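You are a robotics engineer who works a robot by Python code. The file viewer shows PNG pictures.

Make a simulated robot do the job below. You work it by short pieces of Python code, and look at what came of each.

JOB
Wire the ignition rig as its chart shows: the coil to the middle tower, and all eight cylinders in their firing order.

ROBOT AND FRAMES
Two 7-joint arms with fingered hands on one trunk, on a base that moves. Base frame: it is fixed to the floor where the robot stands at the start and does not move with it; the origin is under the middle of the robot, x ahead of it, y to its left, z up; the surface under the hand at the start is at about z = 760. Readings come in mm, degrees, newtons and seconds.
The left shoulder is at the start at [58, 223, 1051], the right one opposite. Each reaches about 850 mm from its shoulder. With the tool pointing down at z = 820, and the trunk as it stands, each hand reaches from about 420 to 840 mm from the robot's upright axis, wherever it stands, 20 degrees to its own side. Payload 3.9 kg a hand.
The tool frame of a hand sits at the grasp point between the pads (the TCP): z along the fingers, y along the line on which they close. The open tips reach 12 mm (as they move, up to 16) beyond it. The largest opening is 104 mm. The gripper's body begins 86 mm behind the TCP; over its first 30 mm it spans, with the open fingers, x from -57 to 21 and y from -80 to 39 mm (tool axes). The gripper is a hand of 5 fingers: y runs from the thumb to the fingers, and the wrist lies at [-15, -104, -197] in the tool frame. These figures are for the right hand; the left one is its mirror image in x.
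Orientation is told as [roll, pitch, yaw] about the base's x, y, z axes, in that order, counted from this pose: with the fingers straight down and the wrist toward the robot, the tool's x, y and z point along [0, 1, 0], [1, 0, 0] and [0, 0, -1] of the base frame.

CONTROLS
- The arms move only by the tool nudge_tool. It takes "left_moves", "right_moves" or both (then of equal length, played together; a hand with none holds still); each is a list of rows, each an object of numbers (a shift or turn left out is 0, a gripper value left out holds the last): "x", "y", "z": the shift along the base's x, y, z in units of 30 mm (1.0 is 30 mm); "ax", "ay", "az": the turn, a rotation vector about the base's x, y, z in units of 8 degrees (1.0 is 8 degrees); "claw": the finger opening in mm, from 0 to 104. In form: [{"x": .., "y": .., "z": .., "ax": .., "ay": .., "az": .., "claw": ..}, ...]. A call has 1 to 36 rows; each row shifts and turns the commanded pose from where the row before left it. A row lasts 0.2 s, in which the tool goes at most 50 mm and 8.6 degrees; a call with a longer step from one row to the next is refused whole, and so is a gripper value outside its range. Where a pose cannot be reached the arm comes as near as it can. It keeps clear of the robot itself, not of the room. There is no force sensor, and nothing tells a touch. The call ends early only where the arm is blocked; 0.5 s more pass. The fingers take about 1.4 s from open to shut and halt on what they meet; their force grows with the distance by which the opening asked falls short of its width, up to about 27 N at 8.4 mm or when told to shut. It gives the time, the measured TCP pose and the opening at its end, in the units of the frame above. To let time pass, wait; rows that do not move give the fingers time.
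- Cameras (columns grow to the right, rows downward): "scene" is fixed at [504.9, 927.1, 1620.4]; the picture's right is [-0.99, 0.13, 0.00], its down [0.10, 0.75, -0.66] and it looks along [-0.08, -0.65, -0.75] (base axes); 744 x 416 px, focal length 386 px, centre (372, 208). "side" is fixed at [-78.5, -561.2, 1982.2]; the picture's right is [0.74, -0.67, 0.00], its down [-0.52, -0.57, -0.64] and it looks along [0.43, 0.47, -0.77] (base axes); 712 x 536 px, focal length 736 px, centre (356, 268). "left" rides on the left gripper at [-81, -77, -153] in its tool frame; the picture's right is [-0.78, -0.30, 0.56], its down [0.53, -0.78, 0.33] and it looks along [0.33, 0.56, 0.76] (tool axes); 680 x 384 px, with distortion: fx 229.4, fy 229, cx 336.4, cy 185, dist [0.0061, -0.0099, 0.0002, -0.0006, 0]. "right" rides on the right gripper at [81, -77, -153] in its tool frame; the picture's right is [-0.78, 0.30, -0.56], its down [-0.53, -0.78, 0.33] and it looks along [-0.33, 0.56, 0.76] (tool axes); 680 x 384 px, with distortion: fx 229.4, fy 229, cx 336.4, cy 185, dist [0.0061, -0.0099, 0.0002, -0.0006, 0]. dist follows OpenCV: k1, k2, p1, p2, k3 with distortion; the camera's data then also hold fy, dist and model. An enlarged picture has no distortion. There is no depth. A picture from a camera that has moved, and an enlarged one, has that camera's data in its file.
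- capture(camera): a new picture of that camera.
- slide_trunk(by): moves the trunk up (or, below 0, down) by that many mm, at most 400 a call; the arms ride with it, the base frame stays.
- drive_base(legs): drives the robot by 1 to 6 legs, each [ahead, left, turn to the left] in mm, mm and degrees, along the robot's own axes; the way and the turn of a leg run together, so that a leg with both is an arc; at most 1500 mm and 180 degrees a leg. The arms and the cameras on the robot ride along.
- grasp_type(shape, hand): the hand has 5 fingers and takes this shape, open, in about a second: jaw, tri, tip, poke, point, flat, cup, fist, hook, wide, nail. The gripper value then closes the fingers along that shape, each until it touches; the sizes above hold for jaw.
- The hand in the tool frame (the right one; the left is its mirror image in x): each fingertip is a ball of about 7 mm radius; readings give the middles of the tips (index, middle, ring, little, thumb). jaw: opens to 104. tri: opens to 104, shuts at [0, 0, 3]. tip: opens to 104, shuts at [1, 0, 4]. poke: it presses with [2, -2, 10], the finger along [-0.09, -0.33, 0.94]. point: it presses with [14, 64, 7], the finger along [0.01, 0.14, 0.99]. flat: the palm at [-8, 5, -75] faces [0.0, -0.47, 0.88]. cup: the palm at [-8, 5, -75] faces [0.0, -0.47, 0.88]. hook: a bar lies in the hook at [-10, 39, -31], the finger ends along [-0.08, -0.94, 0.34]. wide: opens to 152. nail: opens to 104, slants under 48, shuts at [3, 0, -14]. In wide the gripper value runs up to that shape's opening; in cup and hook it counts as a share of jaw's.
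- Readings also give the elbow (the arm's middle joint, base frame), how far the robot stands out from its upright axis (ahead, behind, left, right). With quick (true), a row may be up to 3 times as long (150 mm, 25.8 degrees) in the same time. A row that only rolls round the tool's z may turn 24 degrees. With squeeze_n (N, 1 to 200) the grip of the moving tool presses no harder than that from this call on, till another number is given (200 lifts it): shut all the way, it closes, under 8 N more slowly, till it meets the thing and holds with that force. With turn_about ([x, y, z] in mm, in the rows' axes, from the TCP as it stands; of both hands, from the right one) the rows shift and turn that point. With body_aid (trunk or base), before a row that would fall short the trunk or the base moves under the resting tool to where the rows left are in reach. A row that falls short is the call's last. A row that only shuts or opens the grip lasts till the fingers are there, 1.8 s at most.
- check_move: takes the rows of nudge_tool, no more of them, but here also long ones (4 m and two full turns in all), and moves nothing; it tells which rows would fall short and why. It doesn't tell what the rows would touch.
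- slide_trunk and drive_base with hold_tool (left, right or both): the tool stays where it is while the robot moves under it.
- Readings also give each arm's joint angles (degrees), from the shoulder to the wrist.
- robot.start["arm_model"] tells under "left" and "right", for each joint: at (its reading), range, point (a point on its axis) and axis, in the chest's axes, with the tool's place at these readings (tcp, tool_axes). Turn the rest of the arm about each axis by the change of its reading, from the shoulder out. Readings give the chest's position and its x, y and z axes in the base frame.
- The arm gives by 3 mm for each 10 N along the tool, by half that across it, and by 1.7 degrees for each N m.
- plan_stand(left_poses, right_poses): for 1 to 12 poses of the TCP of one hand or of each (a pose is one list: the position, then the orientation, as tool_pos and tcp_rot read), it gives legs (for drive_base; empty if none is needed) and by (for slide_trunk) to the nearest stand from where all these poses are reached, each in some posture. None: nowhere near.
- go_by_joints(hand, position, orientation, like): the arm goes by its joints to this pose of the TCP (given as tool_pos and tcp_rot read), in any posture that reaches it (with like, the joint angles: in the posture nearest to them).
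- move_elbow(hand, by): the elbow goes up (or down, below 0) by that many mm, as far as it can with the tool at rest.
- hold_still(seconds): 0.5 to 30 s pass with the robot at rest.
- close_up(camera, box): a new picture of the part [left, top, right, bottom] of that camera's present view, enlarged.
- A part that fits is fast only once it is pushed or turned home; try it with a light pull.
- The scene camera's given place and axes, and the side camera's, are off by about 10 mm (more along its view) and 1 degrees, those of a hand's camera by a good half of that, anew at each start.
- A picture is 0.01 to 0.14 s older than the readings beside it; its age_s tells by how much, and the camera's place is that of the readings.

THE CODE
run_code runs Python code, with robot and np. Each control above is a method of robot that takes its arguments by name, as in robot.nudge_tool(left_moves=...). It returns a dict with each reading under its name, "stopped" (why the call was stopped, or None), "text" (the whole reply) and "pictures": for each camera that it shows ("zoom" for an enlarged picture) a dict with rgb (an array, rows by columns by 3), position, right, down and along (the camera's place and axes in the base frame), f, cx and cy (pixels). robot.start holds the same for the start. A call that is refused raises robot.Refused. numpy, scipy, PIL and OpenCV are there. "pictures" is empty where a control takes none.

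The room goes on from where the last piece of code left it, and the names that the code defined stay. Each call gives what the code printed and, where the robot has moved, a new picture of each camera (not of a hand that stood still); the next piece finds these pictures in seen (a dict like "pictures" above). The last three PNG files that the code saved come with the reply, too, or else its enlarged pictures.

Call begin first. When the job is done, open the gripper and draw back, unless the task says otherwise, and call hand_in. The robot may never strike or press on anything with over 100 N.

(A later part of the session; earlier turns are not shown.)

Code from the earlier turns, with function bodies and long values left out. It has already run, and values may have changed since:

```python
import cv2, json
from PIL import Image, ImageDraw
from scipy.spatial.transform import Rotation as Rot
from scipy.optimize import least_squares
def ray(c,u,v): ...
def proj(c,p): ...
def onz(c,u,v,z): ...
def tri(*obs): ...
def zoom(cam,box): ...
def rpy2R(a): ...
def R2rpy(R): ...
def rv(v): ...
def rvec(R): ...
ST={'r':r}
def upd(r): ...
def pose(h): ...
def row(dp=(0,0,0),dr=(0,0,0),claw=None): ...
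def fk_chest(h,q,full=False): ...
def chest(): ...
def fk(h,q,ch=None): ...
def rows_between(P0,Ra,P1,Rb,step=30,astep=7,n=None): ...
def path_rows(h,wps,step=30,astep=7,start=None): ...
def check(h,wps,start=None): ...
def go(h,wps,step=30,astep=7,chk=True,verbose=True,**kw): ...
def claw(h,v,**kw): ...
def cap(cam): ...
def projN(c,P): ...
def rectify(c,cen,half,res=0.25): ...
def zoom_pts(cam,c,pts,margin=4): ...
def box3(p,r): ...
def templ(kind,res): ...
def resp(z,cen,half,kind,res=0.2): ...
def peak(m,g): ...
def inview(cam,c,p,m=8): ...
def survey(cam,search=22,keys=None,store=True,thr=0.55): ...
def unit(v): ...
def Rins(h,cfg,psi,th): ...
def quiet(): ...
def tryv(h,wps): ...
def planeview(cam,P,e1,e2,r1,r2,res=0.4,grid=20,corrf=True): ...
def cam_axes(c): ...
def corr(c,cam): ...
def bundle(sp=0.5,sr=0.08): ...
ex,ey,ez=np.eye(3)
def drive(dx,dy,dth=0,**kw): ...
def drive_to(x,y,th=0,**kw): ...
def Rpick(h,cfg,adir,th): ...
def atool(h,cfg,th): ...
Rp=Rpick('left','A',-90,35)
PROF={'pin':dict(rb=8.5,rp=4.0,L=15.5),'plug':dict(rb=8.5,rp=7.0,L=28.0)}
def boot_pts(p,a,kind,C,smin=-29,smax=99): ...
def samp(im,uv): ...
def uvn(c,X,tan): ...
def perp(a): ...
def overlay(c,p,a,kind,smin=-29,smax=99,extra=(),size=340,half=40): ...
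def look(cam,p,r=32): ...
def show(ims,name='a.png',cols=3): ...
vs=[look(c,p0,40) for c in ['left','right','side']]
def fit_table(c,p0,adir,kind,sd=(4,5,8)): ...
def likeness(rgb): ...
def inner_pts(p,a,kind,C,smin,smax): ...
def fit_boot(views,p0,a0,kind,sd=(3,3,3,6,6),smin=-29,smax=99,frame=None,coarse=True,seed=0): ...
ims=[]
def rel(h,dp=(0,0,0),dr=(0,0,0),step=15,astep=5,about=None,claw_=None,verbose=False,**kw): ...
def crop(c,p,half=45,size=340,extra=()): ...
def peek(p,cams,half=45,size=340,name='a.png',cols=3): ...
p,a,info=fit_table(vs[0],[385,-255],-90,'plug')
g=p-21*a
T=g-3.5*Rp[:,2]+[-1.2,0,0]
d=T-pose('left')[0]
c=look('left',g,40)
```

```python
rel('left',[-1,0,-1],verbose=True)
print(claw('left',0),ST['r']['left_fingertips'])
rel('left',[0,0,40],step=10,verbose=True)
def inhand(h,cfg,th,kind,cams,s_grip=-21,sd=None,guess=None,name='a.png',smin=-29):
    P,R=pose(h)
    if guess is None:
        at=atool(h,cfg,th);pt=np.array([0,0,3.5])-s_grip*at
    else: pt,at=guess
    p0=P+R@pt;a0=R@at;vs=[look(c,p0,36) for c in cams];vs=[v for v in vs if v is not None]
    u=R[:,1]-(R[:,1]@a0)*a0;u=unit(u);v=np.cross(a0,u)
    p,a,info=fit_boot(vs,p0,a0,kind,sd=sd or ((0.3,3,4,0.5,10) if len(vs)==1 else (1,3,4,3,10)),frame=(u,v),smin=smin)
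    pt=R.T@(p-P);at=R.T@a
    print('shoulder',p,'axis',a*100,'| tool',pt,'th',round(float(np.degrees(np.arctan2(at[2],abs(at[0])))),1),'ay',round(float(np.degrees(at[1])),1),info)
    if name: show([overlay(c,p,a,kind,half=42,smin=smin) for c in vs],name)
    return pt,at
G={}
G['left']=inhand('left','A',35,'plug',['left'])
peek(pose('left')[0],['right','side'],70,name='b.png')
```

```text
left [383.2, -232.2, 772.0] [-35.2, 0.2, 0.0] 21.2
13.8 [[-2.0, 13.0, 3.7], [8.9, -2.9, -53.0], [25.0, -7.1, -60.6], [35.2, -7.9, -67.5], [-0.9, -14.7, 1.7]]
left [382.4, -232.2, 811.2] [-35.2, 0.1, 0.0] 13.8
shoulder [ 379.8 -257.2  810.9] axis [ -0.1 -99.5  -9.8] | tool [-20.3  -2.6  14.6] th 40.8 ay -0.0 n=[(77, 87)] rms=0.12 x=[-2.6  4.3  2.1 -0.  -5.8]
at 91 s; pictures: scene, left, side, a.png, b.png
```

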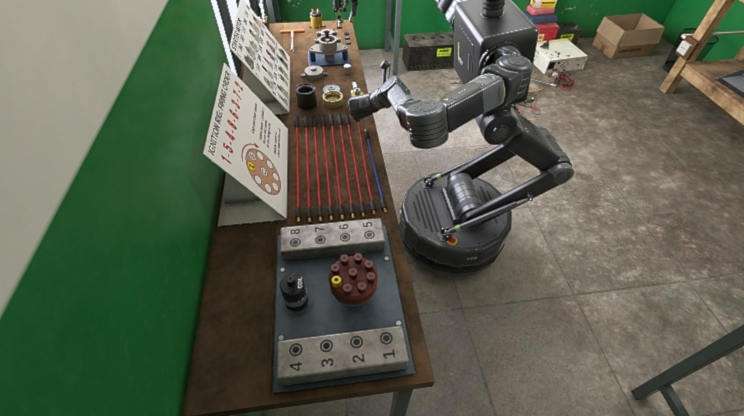

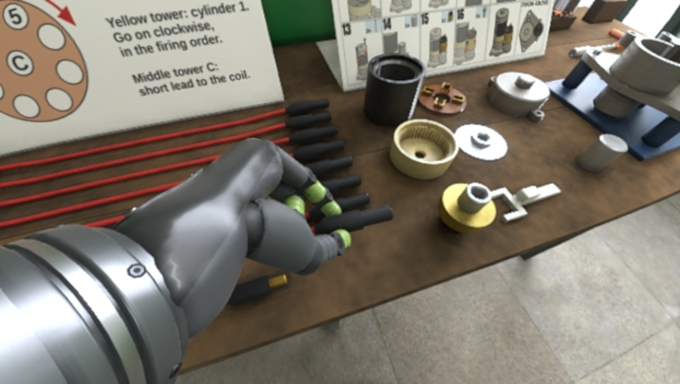

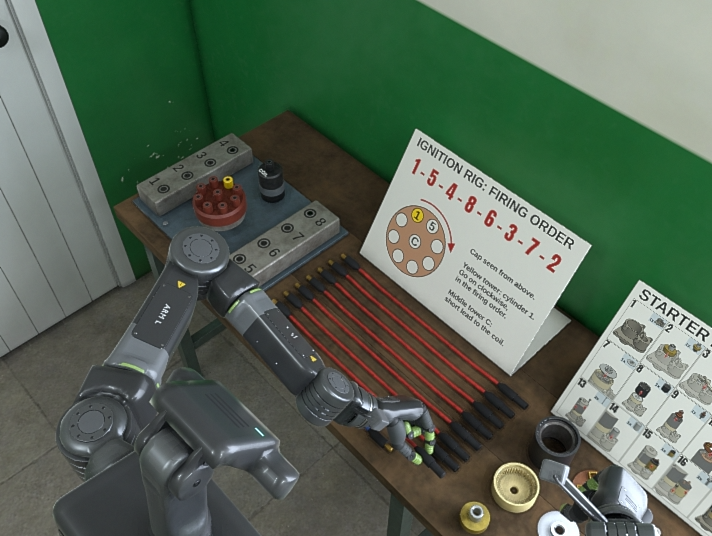

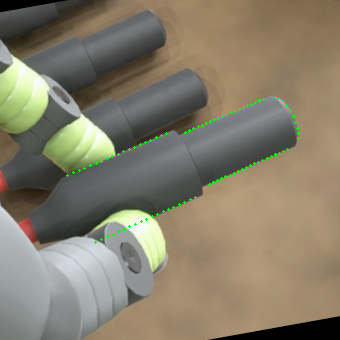

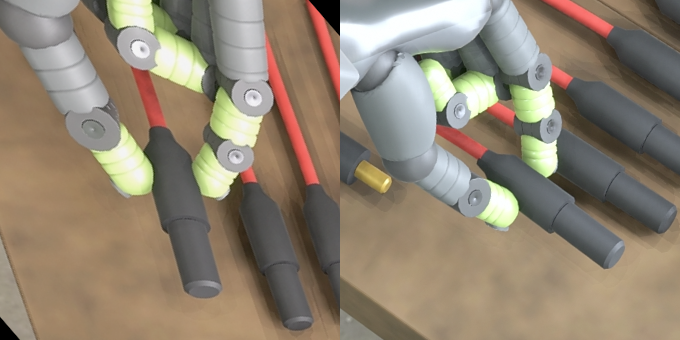

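```python
go('left',[([392,-190,880],None),([398,-100,980],None)],step=20)
quiet()
```

```text
left at [397.8 -99.5 979.2] [-35.3   0.2  -0.4] err [-0.2  0.5 -0.8] [-0.1  0.1 -0.4] q [129.3, 60.1, -110.5, 125.1, 79.3, -43.1, 85.4] elb [132.7, 284.4, 1145.9]
at 94 s; pictures: scene, left, side
```

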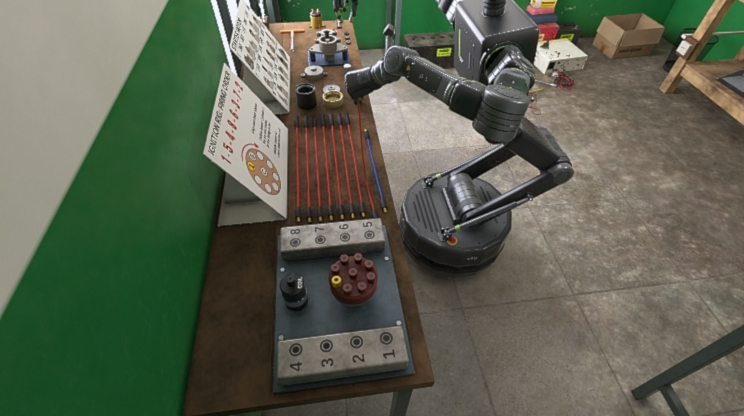

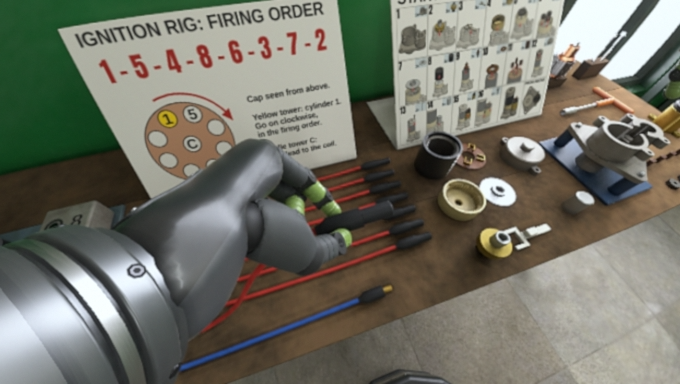

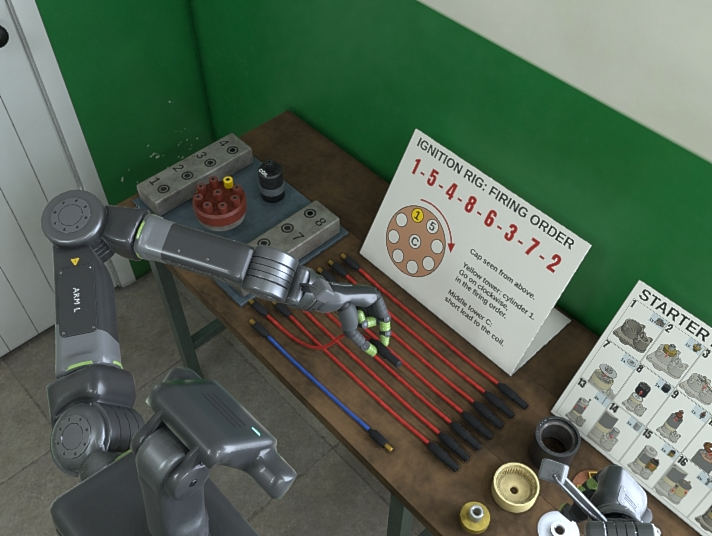

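```python
go('left',[([400,0,1070],None),([410,70,1130],None),([440,70,1190],None)],step=15)
drive_to(-40,0,hold_tool='left')
r=upd(robot.hold_still(seconds=2))
peek([440,130,980],['right','scene','side'],250,400)
```

```text
left at [ 440.8   69.6 1191.9] [-35.4   0.2  -0.4] err [ 0.8 -0.4  1.9] [-0.1  0.   0. ] q [144.2, 61.0, -97.4, 82.5, 118.7, -75.5, 39.1] elb [105.6, 285.6, 1169.4]
base [-41.2, 2.8, 0.7] L [441.6, 71.4, 1191.4] R [431.8, -262.2, 1029.4] out [525.0, 424.0, 503.0, 603.0] t 105.0
right not in view
at 107 s; pictures: scene, right, left, side, a.png
```

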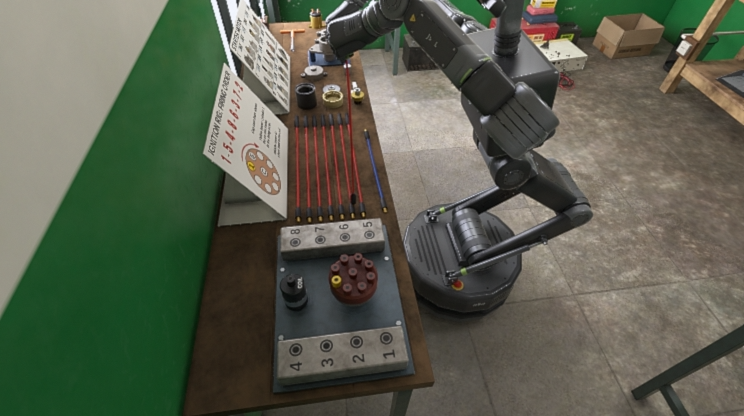

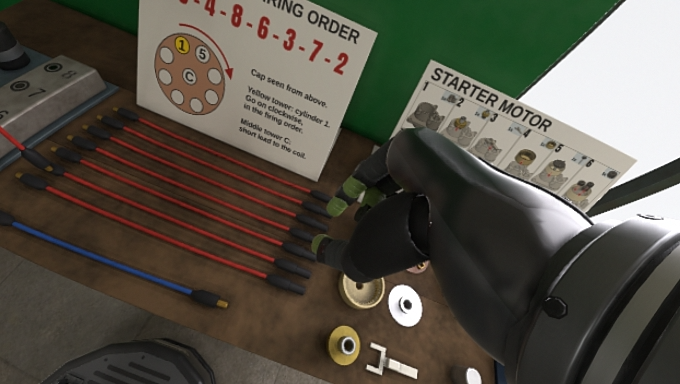

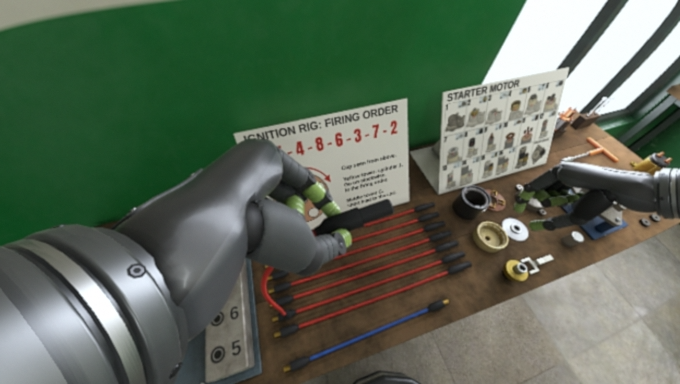

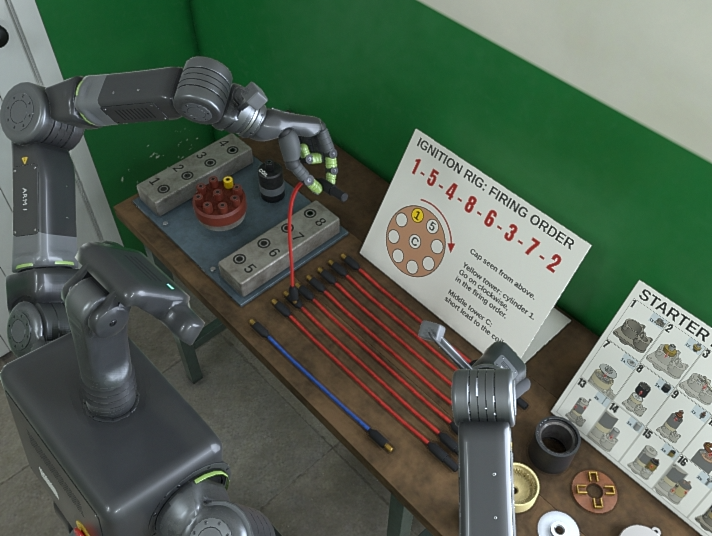

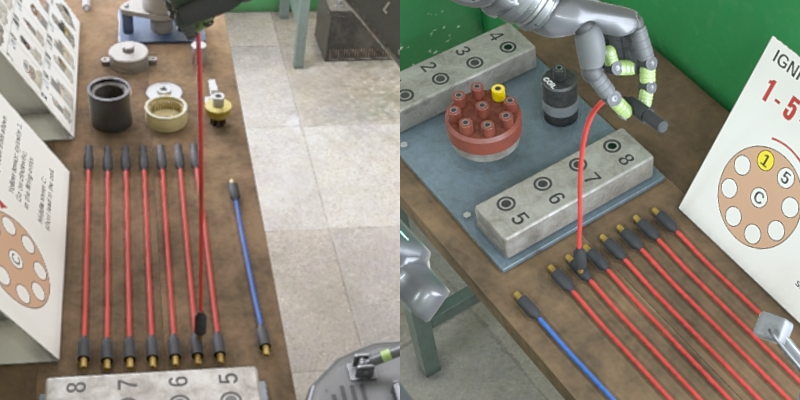

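```python
Rl=Rins('left','A',-20,41)
go('left',[([440,150,1190],None),([420,260,1180],Rl)],step=12,astep=4)
r=upd(robot.hold_still(seconds=3))
peek([480,240,1000],['scene','side'],250,450)
```

```text
left at [ 419.2  260.1 1180.1] [  48.8   -0.1 -109.9] err [-0.8  0.1  0.1] [-0.   0.2  0.1] q [129.1, 69.1, -75.1, 97.3, 134.5, -76.3, -84.3] elb [127.1, 523.7, 1121.4]
at 119 s; pictures: scene, left, side, a.png
```

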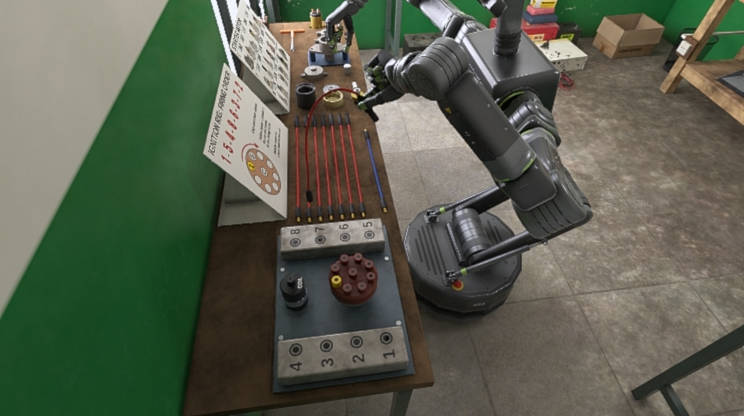

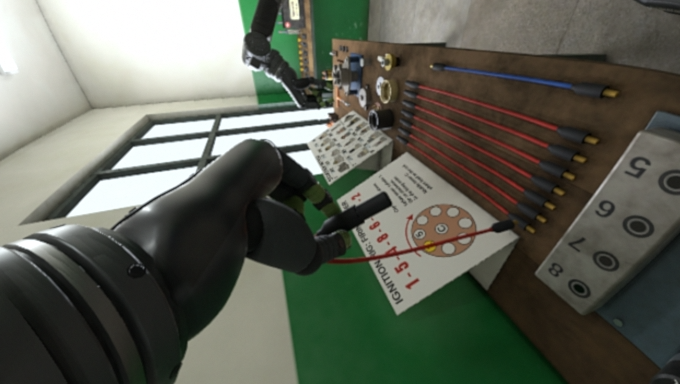

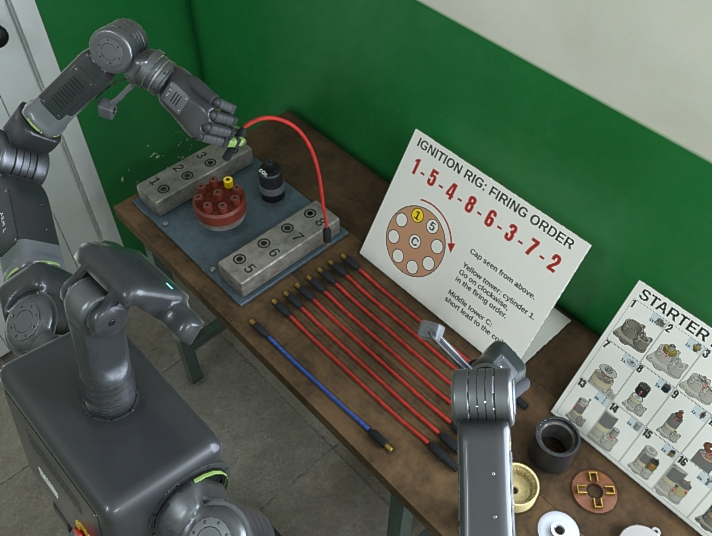

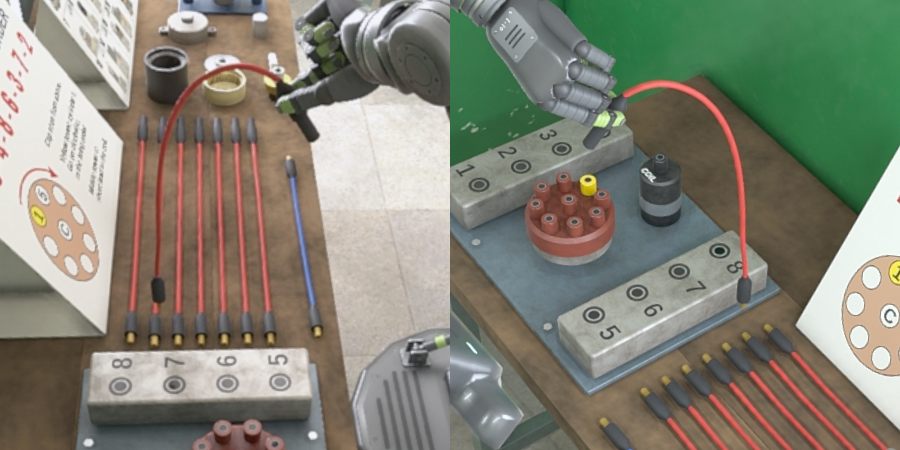

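```python
def guess_th(h,cfg,th,s=-21):
    at=atool(h,cfg,th);return np.array([0,0,3.5])-s*at,at
G['left']=inhand('left','A',0,'plug',['left','scene','side'],guess=guess_th('left','A',5),sd=(1.5,3,4,4,15))
r=upd(robot.hold_still(seconds=10))
G['left']=inhand('left','A',0,'plug',['left','scene','side'],guess=G['left'])
print(ST['r']['left_opening'],ST['r']['left_fingertips'])
```

```text
shoulder [ 409.7  263.3 1159.6] axis [-58.6  20.1 -78.5] | tool [-22.    0.2   6.2] th 3.0 ay 0.5 n=[(24, 91), (53, 87), (65, 87)] rms=0.23 x=[ 0.  -1.5  1.1  0.5  2. ]
shoulder [ 408.1  263.8 1158.4] axis [-62.7  18.5 -75.7] | tool [-23.9   0.4   5.7] th 0.4 ay 2.2 n=[(80, 91), (15, 87), (72, 87)] rms=0.23 x=[-0.3 -0.2  1.9  1.7  2.5]
13.1 [[-0.7, 12.1, 3.6], [7.4, -2.6, -59.5], [25.3, -4.3, -65.8], [36.7, -5.1, -70.7], [-3.0, -13.9, 3.0]]
at 130 s; pictures: scene, side, a.png
```

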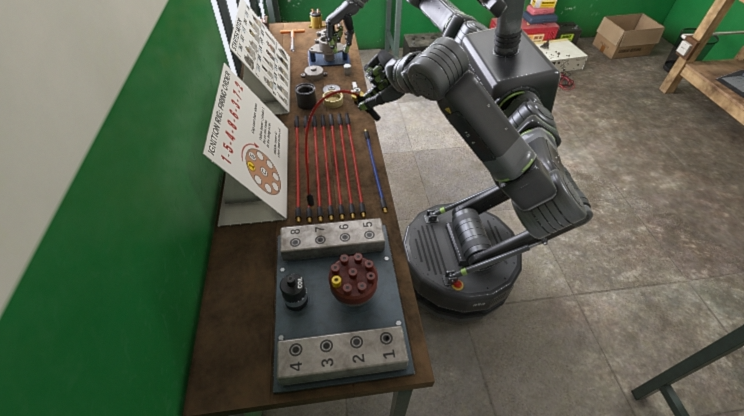

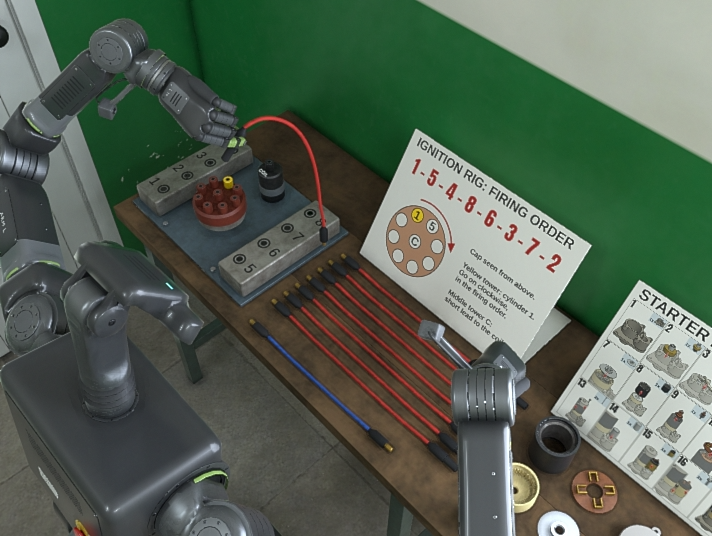

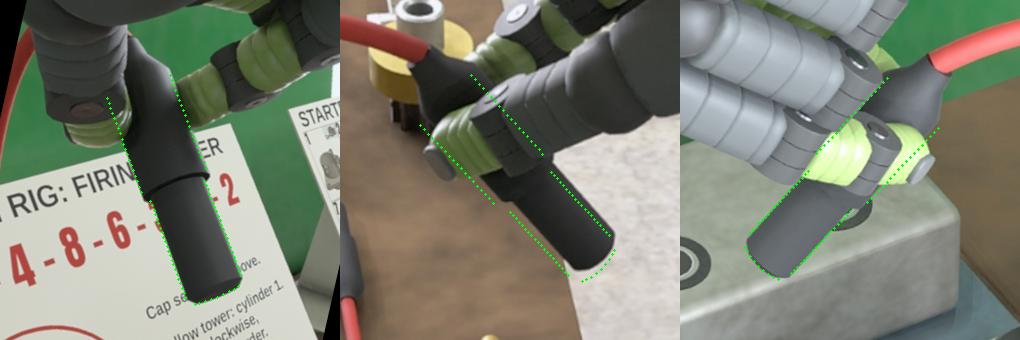

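```python
s_=corr(cap('scene'),'scene');d_=corr(cap('side'),'side')
pb,e=tri((s_,313,198),(d_,323,238));print(pb,e)
r=upd(robot.grasp_type(shape='tri',hand='right'));claw('right',34)
Rr=Rins('right','A',25,25)
print(check('right',[([470,-100,1000],rpy2R([-20,0,40])),(pb+[-70,-40,20],Rr)]))
go('right',[([470,-100,1000],rpy2R([-20,0,40])),(pb+[-65,-35,20],Rr)])
vs=[look(c,pb,36) for c in ['right','left','scene','side']]
p,a,info=fit_boot(vs,pb,-ez,'pin',sd=(4,4,4,6,6));print(p,a*100,info)
show([overlay(c,p,a,'pin',half=38,size=300) for c in vs],cols=4)
```

```text
[553.5 214.3 861.5] [0.0, 0.0]
(True, 'every row is in reach\nright fingertips at the last pose, as now bent (base frame): [[473.0, 197.0, 872.0], [480.0, 200.0, 888.0], [451.0, 152.0, 927.0], [450.0, 151.0, 940.0], [496.0, 153.0, 880.0]]')
right at [486.3 181.4 881. ] [-64.8   0.  115.1] err [-2.2  2.1 -0.5] [-0.1  0.2  0.1] q [100.9, 14.5, -103.8, 102.0, 17.5, -23.1, 3.3] elb [343.0, -281.5, 1050.5]
[557.2 208.6 848. ] [ 15.9  20.8 -96.5] n=[(39, 78), (9, 70), (8, 74), (45, 60)] rms=0.21 x=[  9.5  -0.8  14.2 -12.3  -9.4]
at 139 s; pictures: scene, right, side, a.png
```

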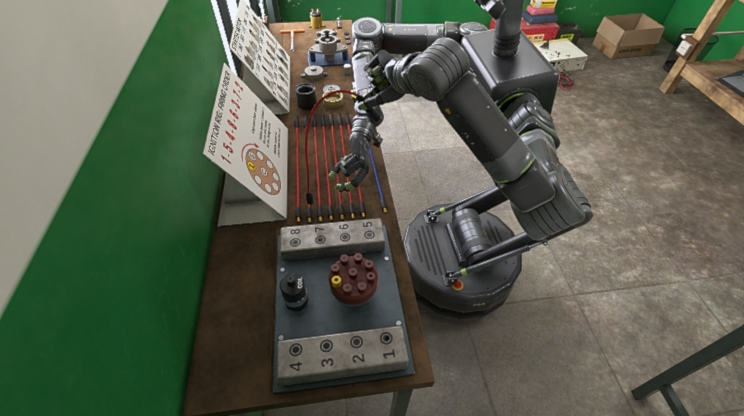

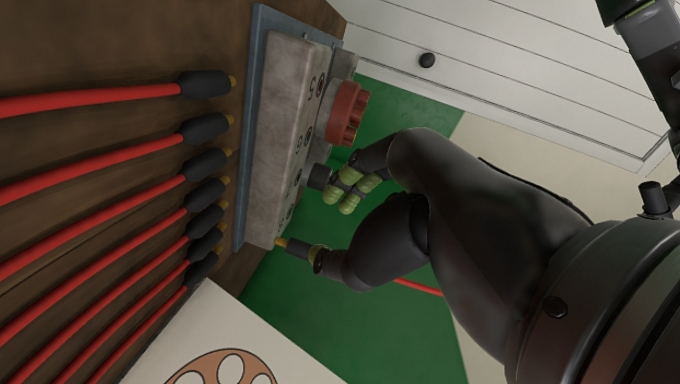

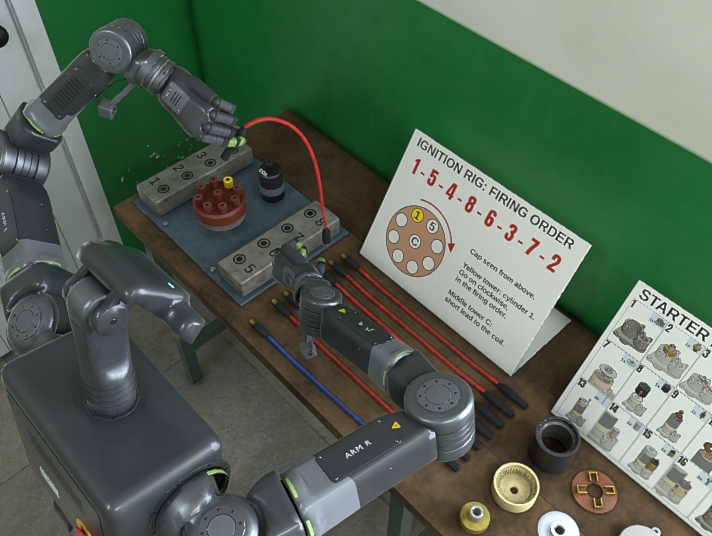

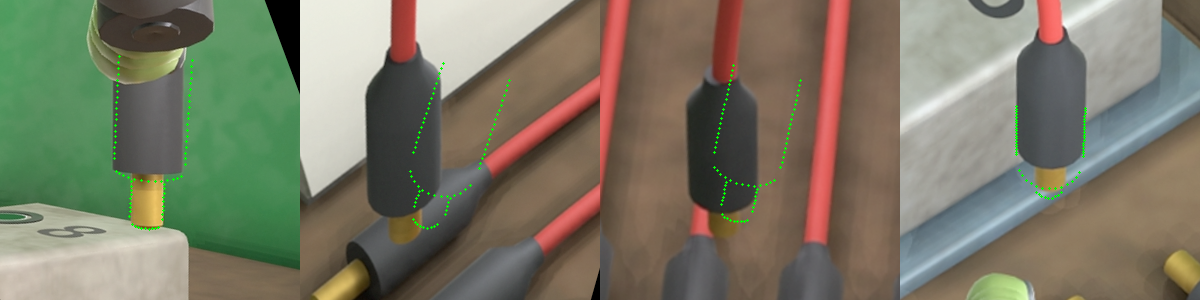

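```python
def fit1(c,p0,a0,kind,lat=6,ax=6,dep=0.1,tilt=5,tdep=0.5,**kw):
    a0=unit(a0);v=c['position']-p0;e1=unit(v-(v@a0)*a0);e2=np.cross(a0,e1)
    return fit_boot([c],p0,a0,kind,sd=(lat,dep,ax,tilt,tdep),frame=(e2,e1),**kw)
p0=np.array([558,211,850.])
for i in range(6):
    r=upd(robot.hold_still(seconds=0.6+0.1*i))
    c=look('right',p0,36);p,a,info=fit1(c,p0,-ez,'pin',smin=-22);print(r['time'],p,a*100,info)
vs=[look(c,p0,36) for c in ['right','left','scene','side']]
ims=[]
for c in vs:
    p,a,info=fit1(c,p0,-ez,'pin');print(p,a*100,info);ims.append(overlay(c,p,a,'pin',half=38,size=300))
show(ims,cols=4)
```

```text
139.8 [558.6 211.6 846.4] [  3.7   3.  -99.9] n=[(72, 72)] rms=0.08 x=[ 0.1 -0.   3.7 -0.1 -2.7]
140.6 [558.6 211.7 846.4] [  4.1   3.3 -99.9] n=[(72, 72)] rms=0.08 x=[ 0.1 -0.   3.6 -0.2 -3. ]
141.3 [558.6 211.7 846.4] [  4.    3.2 -99.9] n=[(72, 72)] rms=0.07 x=[ 0.1 -0.   3.6 -0.2 -2.9]
142.2 [558.6 211.6 846.4] [  3.8   2.9 -99.9] n=[(72, 72)] rms=0.08 x=[ 0.1 -0.   3.7 -0.2 -2.7]
143.2 [558.6 211.7 846.4] [  4.1   3.3 -99.9] n=[(72, 72)] rms=0.07 x=[ 0.2 -0.   3.6 -0.2 -3. ]
144.3 [558.7 211.7 846.4] [  4.2   3.4 -99.9] n=[(72, 72)] rms=0.07 x=[ 0.1 -0.   3.6 -0.2 -3.1]
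[558.7 211.7 846.4] [  4.1   3.2 -99.9] n=[(78, 80)] rms=0.11 x=[ 0.1 -0.   3.6 -0.2 -3. ]
[562.8 216.3 846.2] [  4.8  -2.8 -99.8] n=[(66, 68)] rms=0.14 x=[ 7.1  0.   3.8  0.2 -3.2]
[563.4 210.8 842.2] [  0.8  -3.9 -99.9] n=[(68, 68)] rms=0.17 x=[ 5.3  0.   7.8  0.3 -2.3]
[560.3 210.2 850.1] [  3.4   3.4 -99.9] n=[(68, 68)] rms=0.15 x=[-2.2  0.  -0.  -0.3 -2.8]
at 144 s; pictures: scene, side, a.png
```

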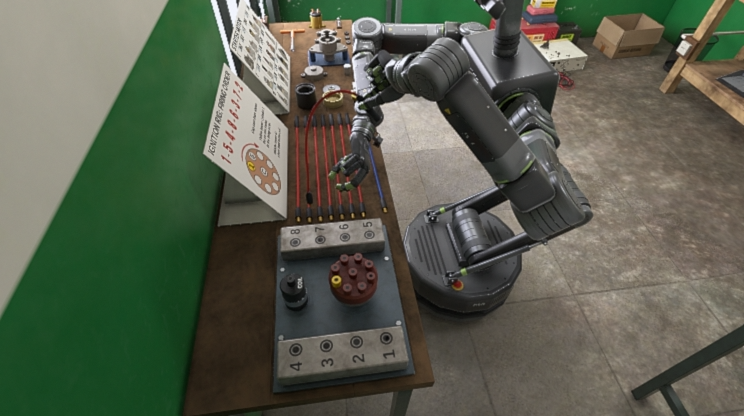

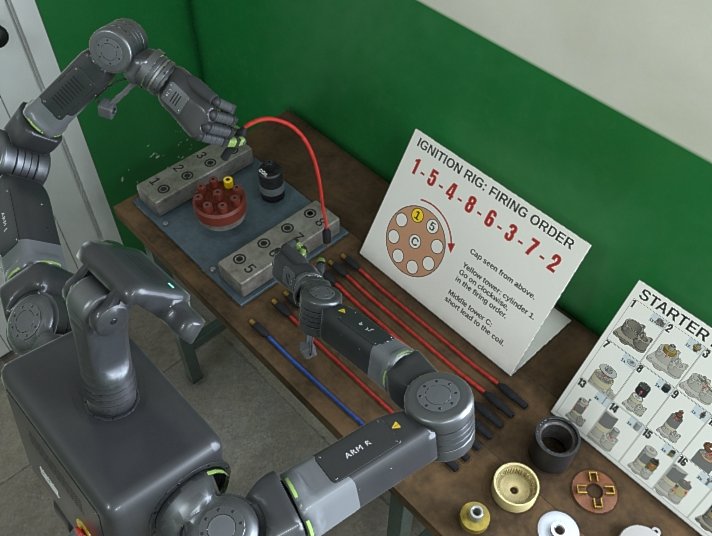

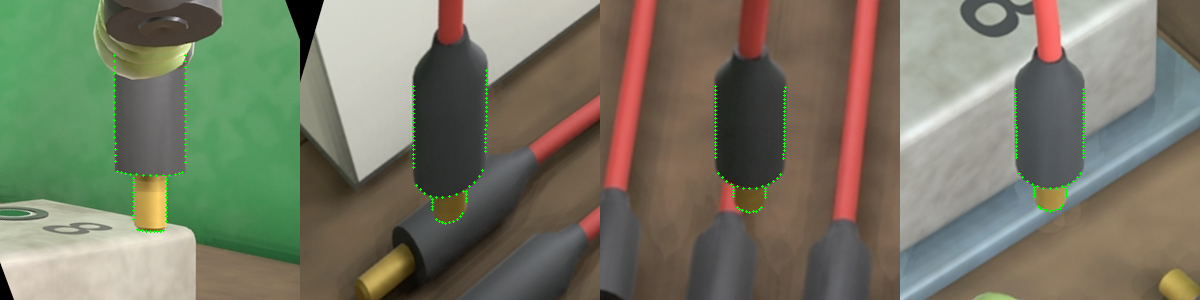

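```python
def combine(views,fits,p0,a0,w=None):
    A=np.eye(3)*1e-4;b=1e-4*np.asarray(p0,float);N=[];Ms=[]
    w=w or [1]*len(views)
    for c,(p,a,_),wi in zip(views,fits,w):
        d=unit(p-c['position']);M=np.eye(3)-np.outer(d,d);A+=wi*M;b+=wi*M@p;Ms.append((M,p))
        n=np.cross(d,a);N.append(np.sqrt(wi)*n)
    p=np.linalg.solve(A,b);N=np.array(N);u,v=perp(unit(a0))
    B=np.stack([N@u,N@v],1);t=np.linalg.solve(B.T@B+1e-3*np.eye(2),-B.T@(N@unit(a0)));a=unit(unit(a0)+t[0]*u+t[1]*v)
    return p,a,[round(float(np.linalg.norm(M@(p-q))),1) for M,q in Ms],[round(float(np.degrees(unit(n)@a)),1) for n in N]
def measure(views,p0,a0,kind,lat=6,tilt=6,w=None,smin=-29,smax=99,name='a.png',extra=(),quietp=False):
    p,a=np.asarray(p0,float),unit(a0);sm=smin if np.ndim(smin) else [smin]*len(views)
    fits=[fit1(c,p,a,kind,lat=lat,ax=lat,tilt=tilt,smin=s,smax=smax) for c,s in zip(views,sm)]
    p,a,e,ea=combine(views,fits,p,a,w)
    fits=[fit1(c,p,a,kind,lat=1.5,ax=1.5,tilt=2,smin=s,smax=smax) for c,s in zip(views,sm)]
    p,a,e,ea=combine(views,fits,p,a,w)
    if not quietp: print('boot',p,'axis%',a*100,'miss',e,'ang',ea,[f[2].split(' x')[0] for f in fits])
    if name: show([overlay(c,f[0],f[1],kind,half=40,size=300,smin=s,smax=smax,extra=extra) for c,f,s in zip(views,fits,sm)],name,cols=4)
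    return p,a,fits
p,a,fits=measure(vs,[562,214,847],-ez,'pin')
def widths(c,p,a,ss):
    v=c['position']-p;e1=unit(v-(v@a)*a);e2=np.cross(a,e1);o=np.arange(-12,12,0.05);im=cv2.GaussianBlur(c['rgb'].astype(np.float32),(0,0),0.7);out=[]
    for s in ss:
        pr=samp(im,projN(c,(p+s*a+o[:,None]*e2)[None]))[0];g=np.linalg.norm(pr[6:]-pr[:-6],axis=1);oo=o[3:-3]
        l=oo[oo<-2.5][g[oo<-2.5].argmax()];r=oo[oo>2.5][g[oo>2.5].argmax()];out.append((s,round(float(r-l),2)))
    return out
print(widths(vs[0],fits[0][0],fits[0][1],[-22,-15,-10,-5,-2,3,6,9,12,14]))
print(widths(vs[1],fits[1][0],fits[1][1],[-28,-22,-15,-10]))
print(widths(vs[3],fits[3][0],fits[3][1],[-28,-22,-15,-10]))
v=vs[0]['position']-p;e1=unit(v-(v@a)*a)
Image.fromarray(planeview('right',fits[0][0],np.cross(a,e1),a,(-15,15),(-20,20),0.08,5)).save('b.png')
```

```text
boot [563.2 214.8 845.2] axis% [   0.5   -0.1 -100. ] miss [0.8, 1.1, 0.9, 1.1] ang [-0.0, 0.1, -0.1, 0.0] ['n=[(77, 80)] rms=0.16', 'n=[(66, 68)] rms=0.16', 'n=[(68, 68)] rms=0.15', 'n=[(68, 68)] rms=0.19']
[(-22, 17.5), (-15, 17.55), (-10, 17.55), (-5, 17.5), (-2, 17.5), (3, 8.2), (6, 8.15), (9, 8.15), (12, 8.0), (14, 12.25)]
[(-28, 17.35), (-22, 17.6), (-15, 17.3), (-10, 17.25)]
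[(-28, 17.55), (-22, 17.55), (-15, 17.4), (-10, 17.4)]
at 144 s; pictures: a.png, b.png
```

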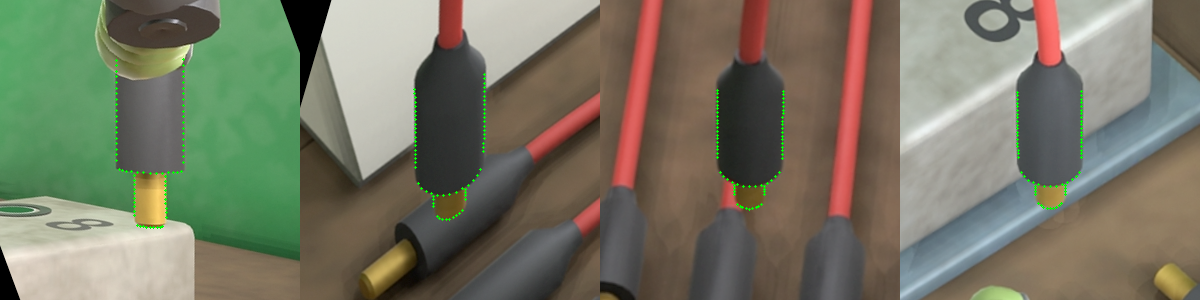

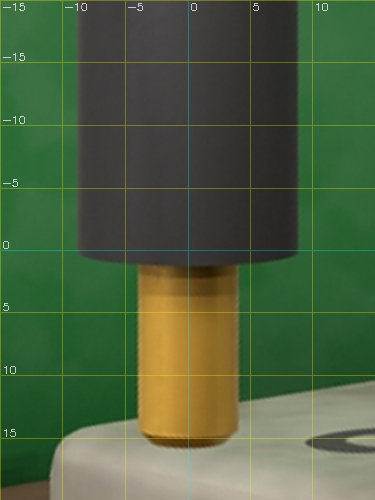

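```python
PROF['pin'].update(rb=8.75,rp=4.05,L=15.3);PROF['plug'].update(rb=8.75,rp=7.2,L=28.3)
pr_=fits[0][0];g=pr_+[0,0,18];T=g-3.5*Rr[:,2]
hd=unit([Rr[0,2],Rr[1,2],0]);P,R=pose('right')
rel('right',T-25*hd-P,rvec(Rr@R.T),step=15)
rel('right',25*hd,step=8,verbose=True);print(T)
c=look('right',pr_,36);p2,a2,info=fit1(c,pr_,-ez,'pin',lat=2,ax=2,dep=3,smin=-8);P,R=pose('right');print(p2,R.T@(p2+[0,0,18]-P),info)
peek(g,['right','scene','side','left'],45,300,cols=4)
```

```text
right [559.7, 210.8, 864.9] [-65.0, -0.1, 115.1] 34.9
[559.9 214.  864.9]
[563.8 215.6 845.2] [-0.9  2.6  5.9] n=[(53, 54)] rms=0.11 x=[-0.6 -0.7  0.2 -0.1 -0.2]
at 148 s; pictures: scene, right, side, a.png
```

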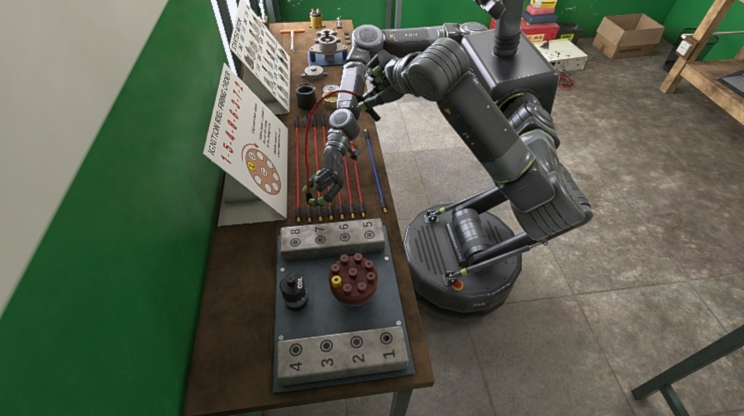

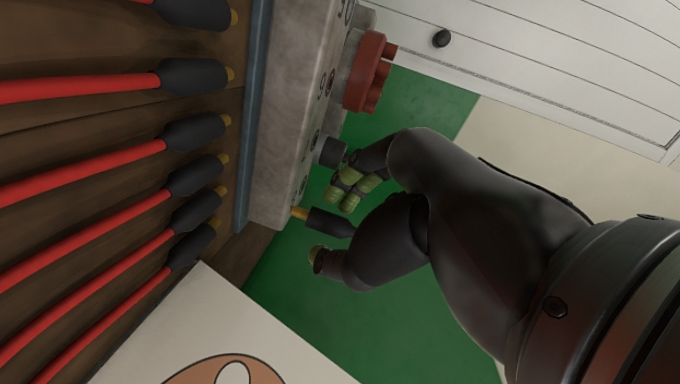

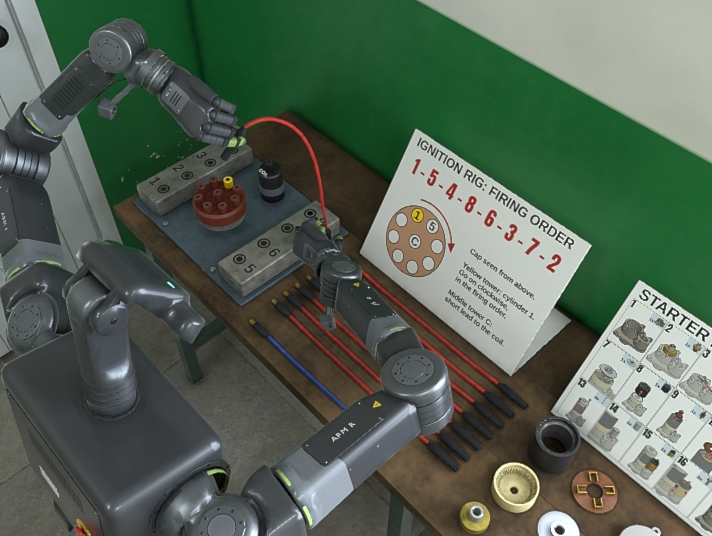

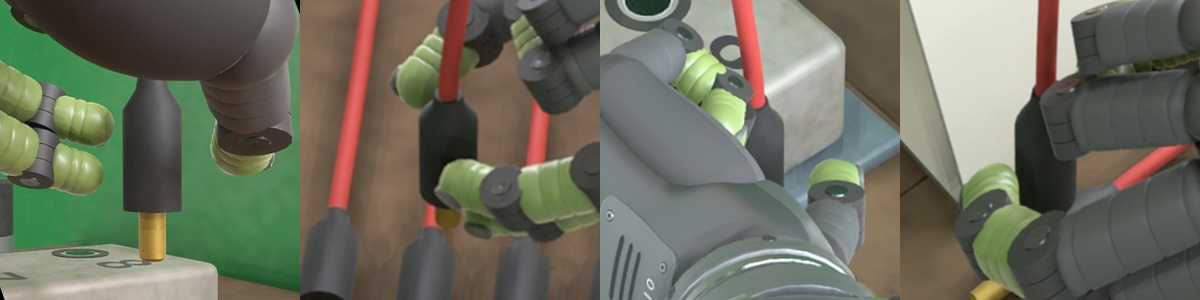

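```python
P,R=pose('right');rel('right',R@[-0.9,2.6,2.4],verbose=True)
c=look('right',pr_,36);p2,a2,info=fit1(c,pr_,-ez,'pin',lat=2,ax=2,dep=3,smin=-25);P,R=pose('right');print(p2,R.T@(p2+[0,0,18]-P),info)
print(claw('right',0),ST['r']['right_fingertips'])
def toolrep(h,p,a):
    P,R=pose(h);pt=R.T@(p-P);at=R.T@a;s=(np.array([0,0,3.5])-pt)@at
    print(h,'in tool: shoulder',pt,'th',round(float(np.degrees(np.arctan2(at[2],abs(at[0])))),1),'ay',round(float(np.degrees(at[1])),1),'grip s',round(float(s),1),'axis pt',pt+s*at)
    G[h]=(pt,at)
vs=[look(c,pr_,36) for c in ['right','left','scene']]
p,a,fits=measure(vs,p2,-ez,'pin',lat=3);toolrep('right',p,a)
```

```text
right [562.0, 215.0, 864.7] [-65.0, -0.1, 115.1] 34.9
[563.8 215.5 843.7] [ 2.  -0.3  3. ] n=[(78, 78)] rms=0.10 x=[-0.6 -0.9  1.7 -0.4  0.3]
8.4 [[9.4, 9.5, 4.2], [-8.6, 8.8, 4.1], [-25.0, -7.1, -54.7], [-36.8, -7.6, -60.5], [0.0, -14.7, 3.0]]
boot [560.9 219.4 849.7] axis% [  3.3 -14.1 -98.9] miss [1.0, 0.4, 0.7] ang [1.0, -2.4, 3.7] ['n=[(37, 77)] rms=0.26', 'n=[(29, 66)] rms=0.27', 'n=[(24, 64)] rms=0.32']
right in tool: shoulder [13.2  4.6  7.3] th 23.3 ay -8.2 grip s -12.9 axis pt [1.5 6.4 2.3]
at 151 s; pictures: scene, right, side, a.png
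```

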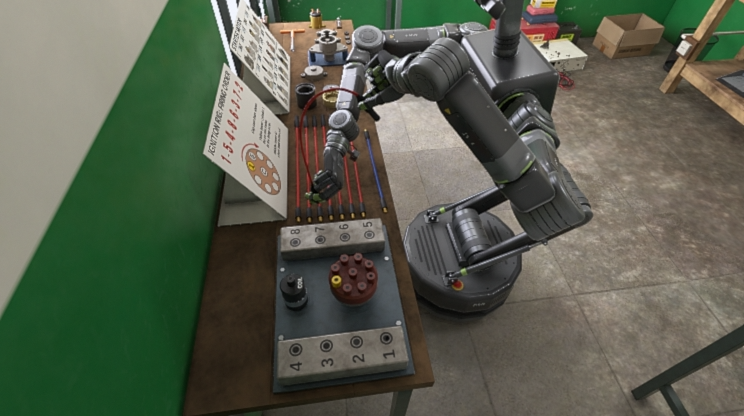

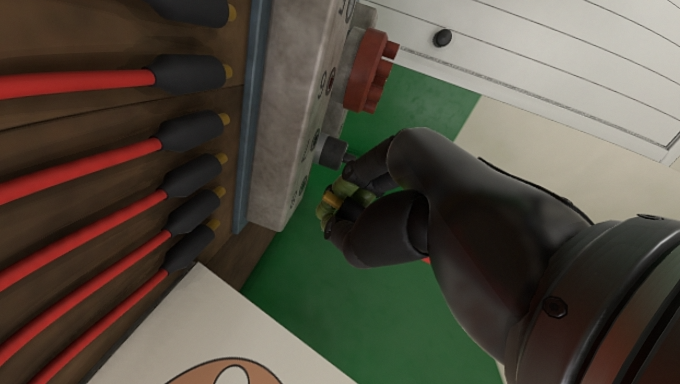

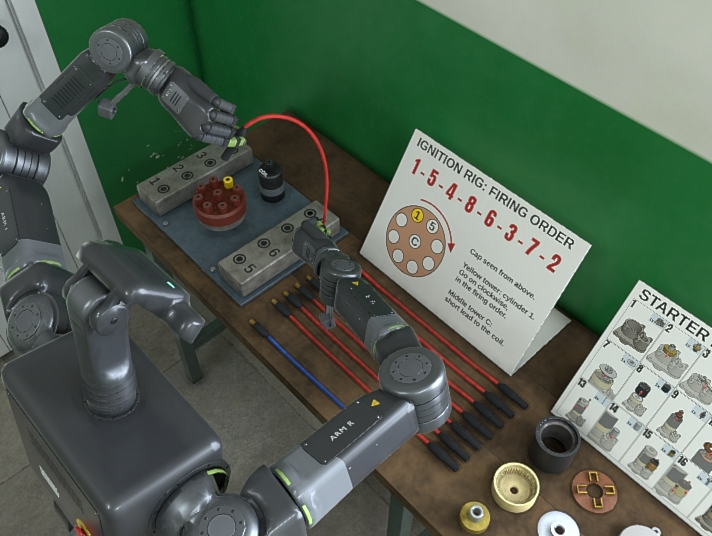

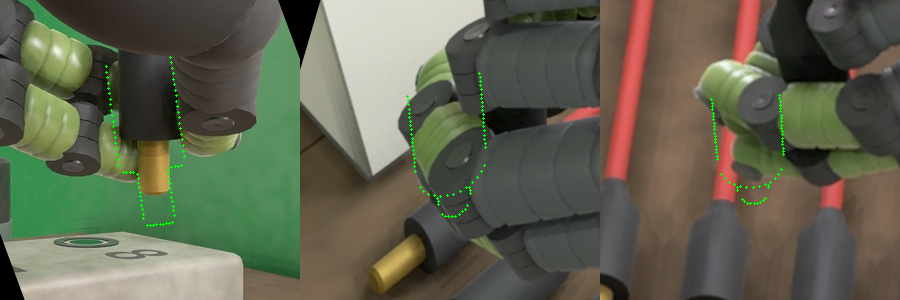

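```python
claw('right',34);r=upd(robot.hold_still(seconds=4))
def hang_rel(h,p0,kind,smin=-25,lat=3,ax=3,a0=-ez):
    c=look(h,p0,36);p2,a2,info=fit1(c,p0,a0,kind,lat=lat,ax=ax,dep=3,smin=smin);P,R=pose(h)
    print('  boot',p2,'grip pt in tool',R.T@(p2-18*a2-P),info);return p2,a2,c
p2,a2,c=hang_rel('right',pr_,'pin')
P,R=pose('right');rel('right',R@(R.T@(p2+[0,0,18]-P)-[0,0,5.0]))
ims=[];ims2=[]
for op in [24,20,16,12]:
    o=claw('right',op,squeeze_n=200);print(op,o,np.array(ST['r']['right_fingertips'])[[0,1,4]].tolist())
    p2,a2,c=hang_rel('right',p2,'pin',smin=-12);ims.append(overlay(c,p2,a2,'pin',half=40,size=280,smin=-12))
    c=look('scene',p2,36);ims2.append(crop(c,p2+[0,0,10],40,280))
show(ims+ims2,cols=4)
```

```text
boot [575.2 216.1 846.2] grip pt in tool [-4.4 -4.1 10.9] n=[(78, 78)] rms=0.16 x=[-8.4 -7.8 -0.8 -2.2 -2.1]
24 23.2 [[8.6, 16.6, 4.0], [-8.1, 17.9, 3.0], [0.1, -17.3, 1.9]]
  boot [586.2 227.9 851.3] grip pt in tool [-10.8   7.   17. ] n=[(55, 60)] rms=0.11 x=[ -0.3 -16.   -5.1  -1.7  -0.5]
20 20.2 [[8.6, 16.6, 4.0], [-8.9, 18.4, 4.0], [-0.1, -17.6, 3.5]]
  boot [582.  219.6 850.5] grip pt in tool [-7.   1.5 10.6] n=[(54, 60)] rms=0.09 x=[-1.5  9.2  0.7 -1.8 -0.4]
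16 18.0 [[8.2, 14.9, 3.5], [-8.6, 13.5, 3.7], [0.0, -13.2, 1.2]]
  boot [572.7 215.4 847.9] grip pt in tool [-0.2  1.4  2.3] n=[(58, 60)] rms=0.11 x=[ 4.7  9.6  2.6 -1.5 -1. ]
12 15.1 [[8.7, 13.4, 3.0], [-8.7, 13.2, 2.9], [0.2, -12.3, 1.2]]
  boot [573.3 215.1 847.8] grip pt in tool [0.1 1.6 2.2] n=[(56, 60)] rms=0.12 x=[ 0.8  0.4  0.2 -4.7 -1.7]
at 164 s; pictures: scene, right, side, a.png
```

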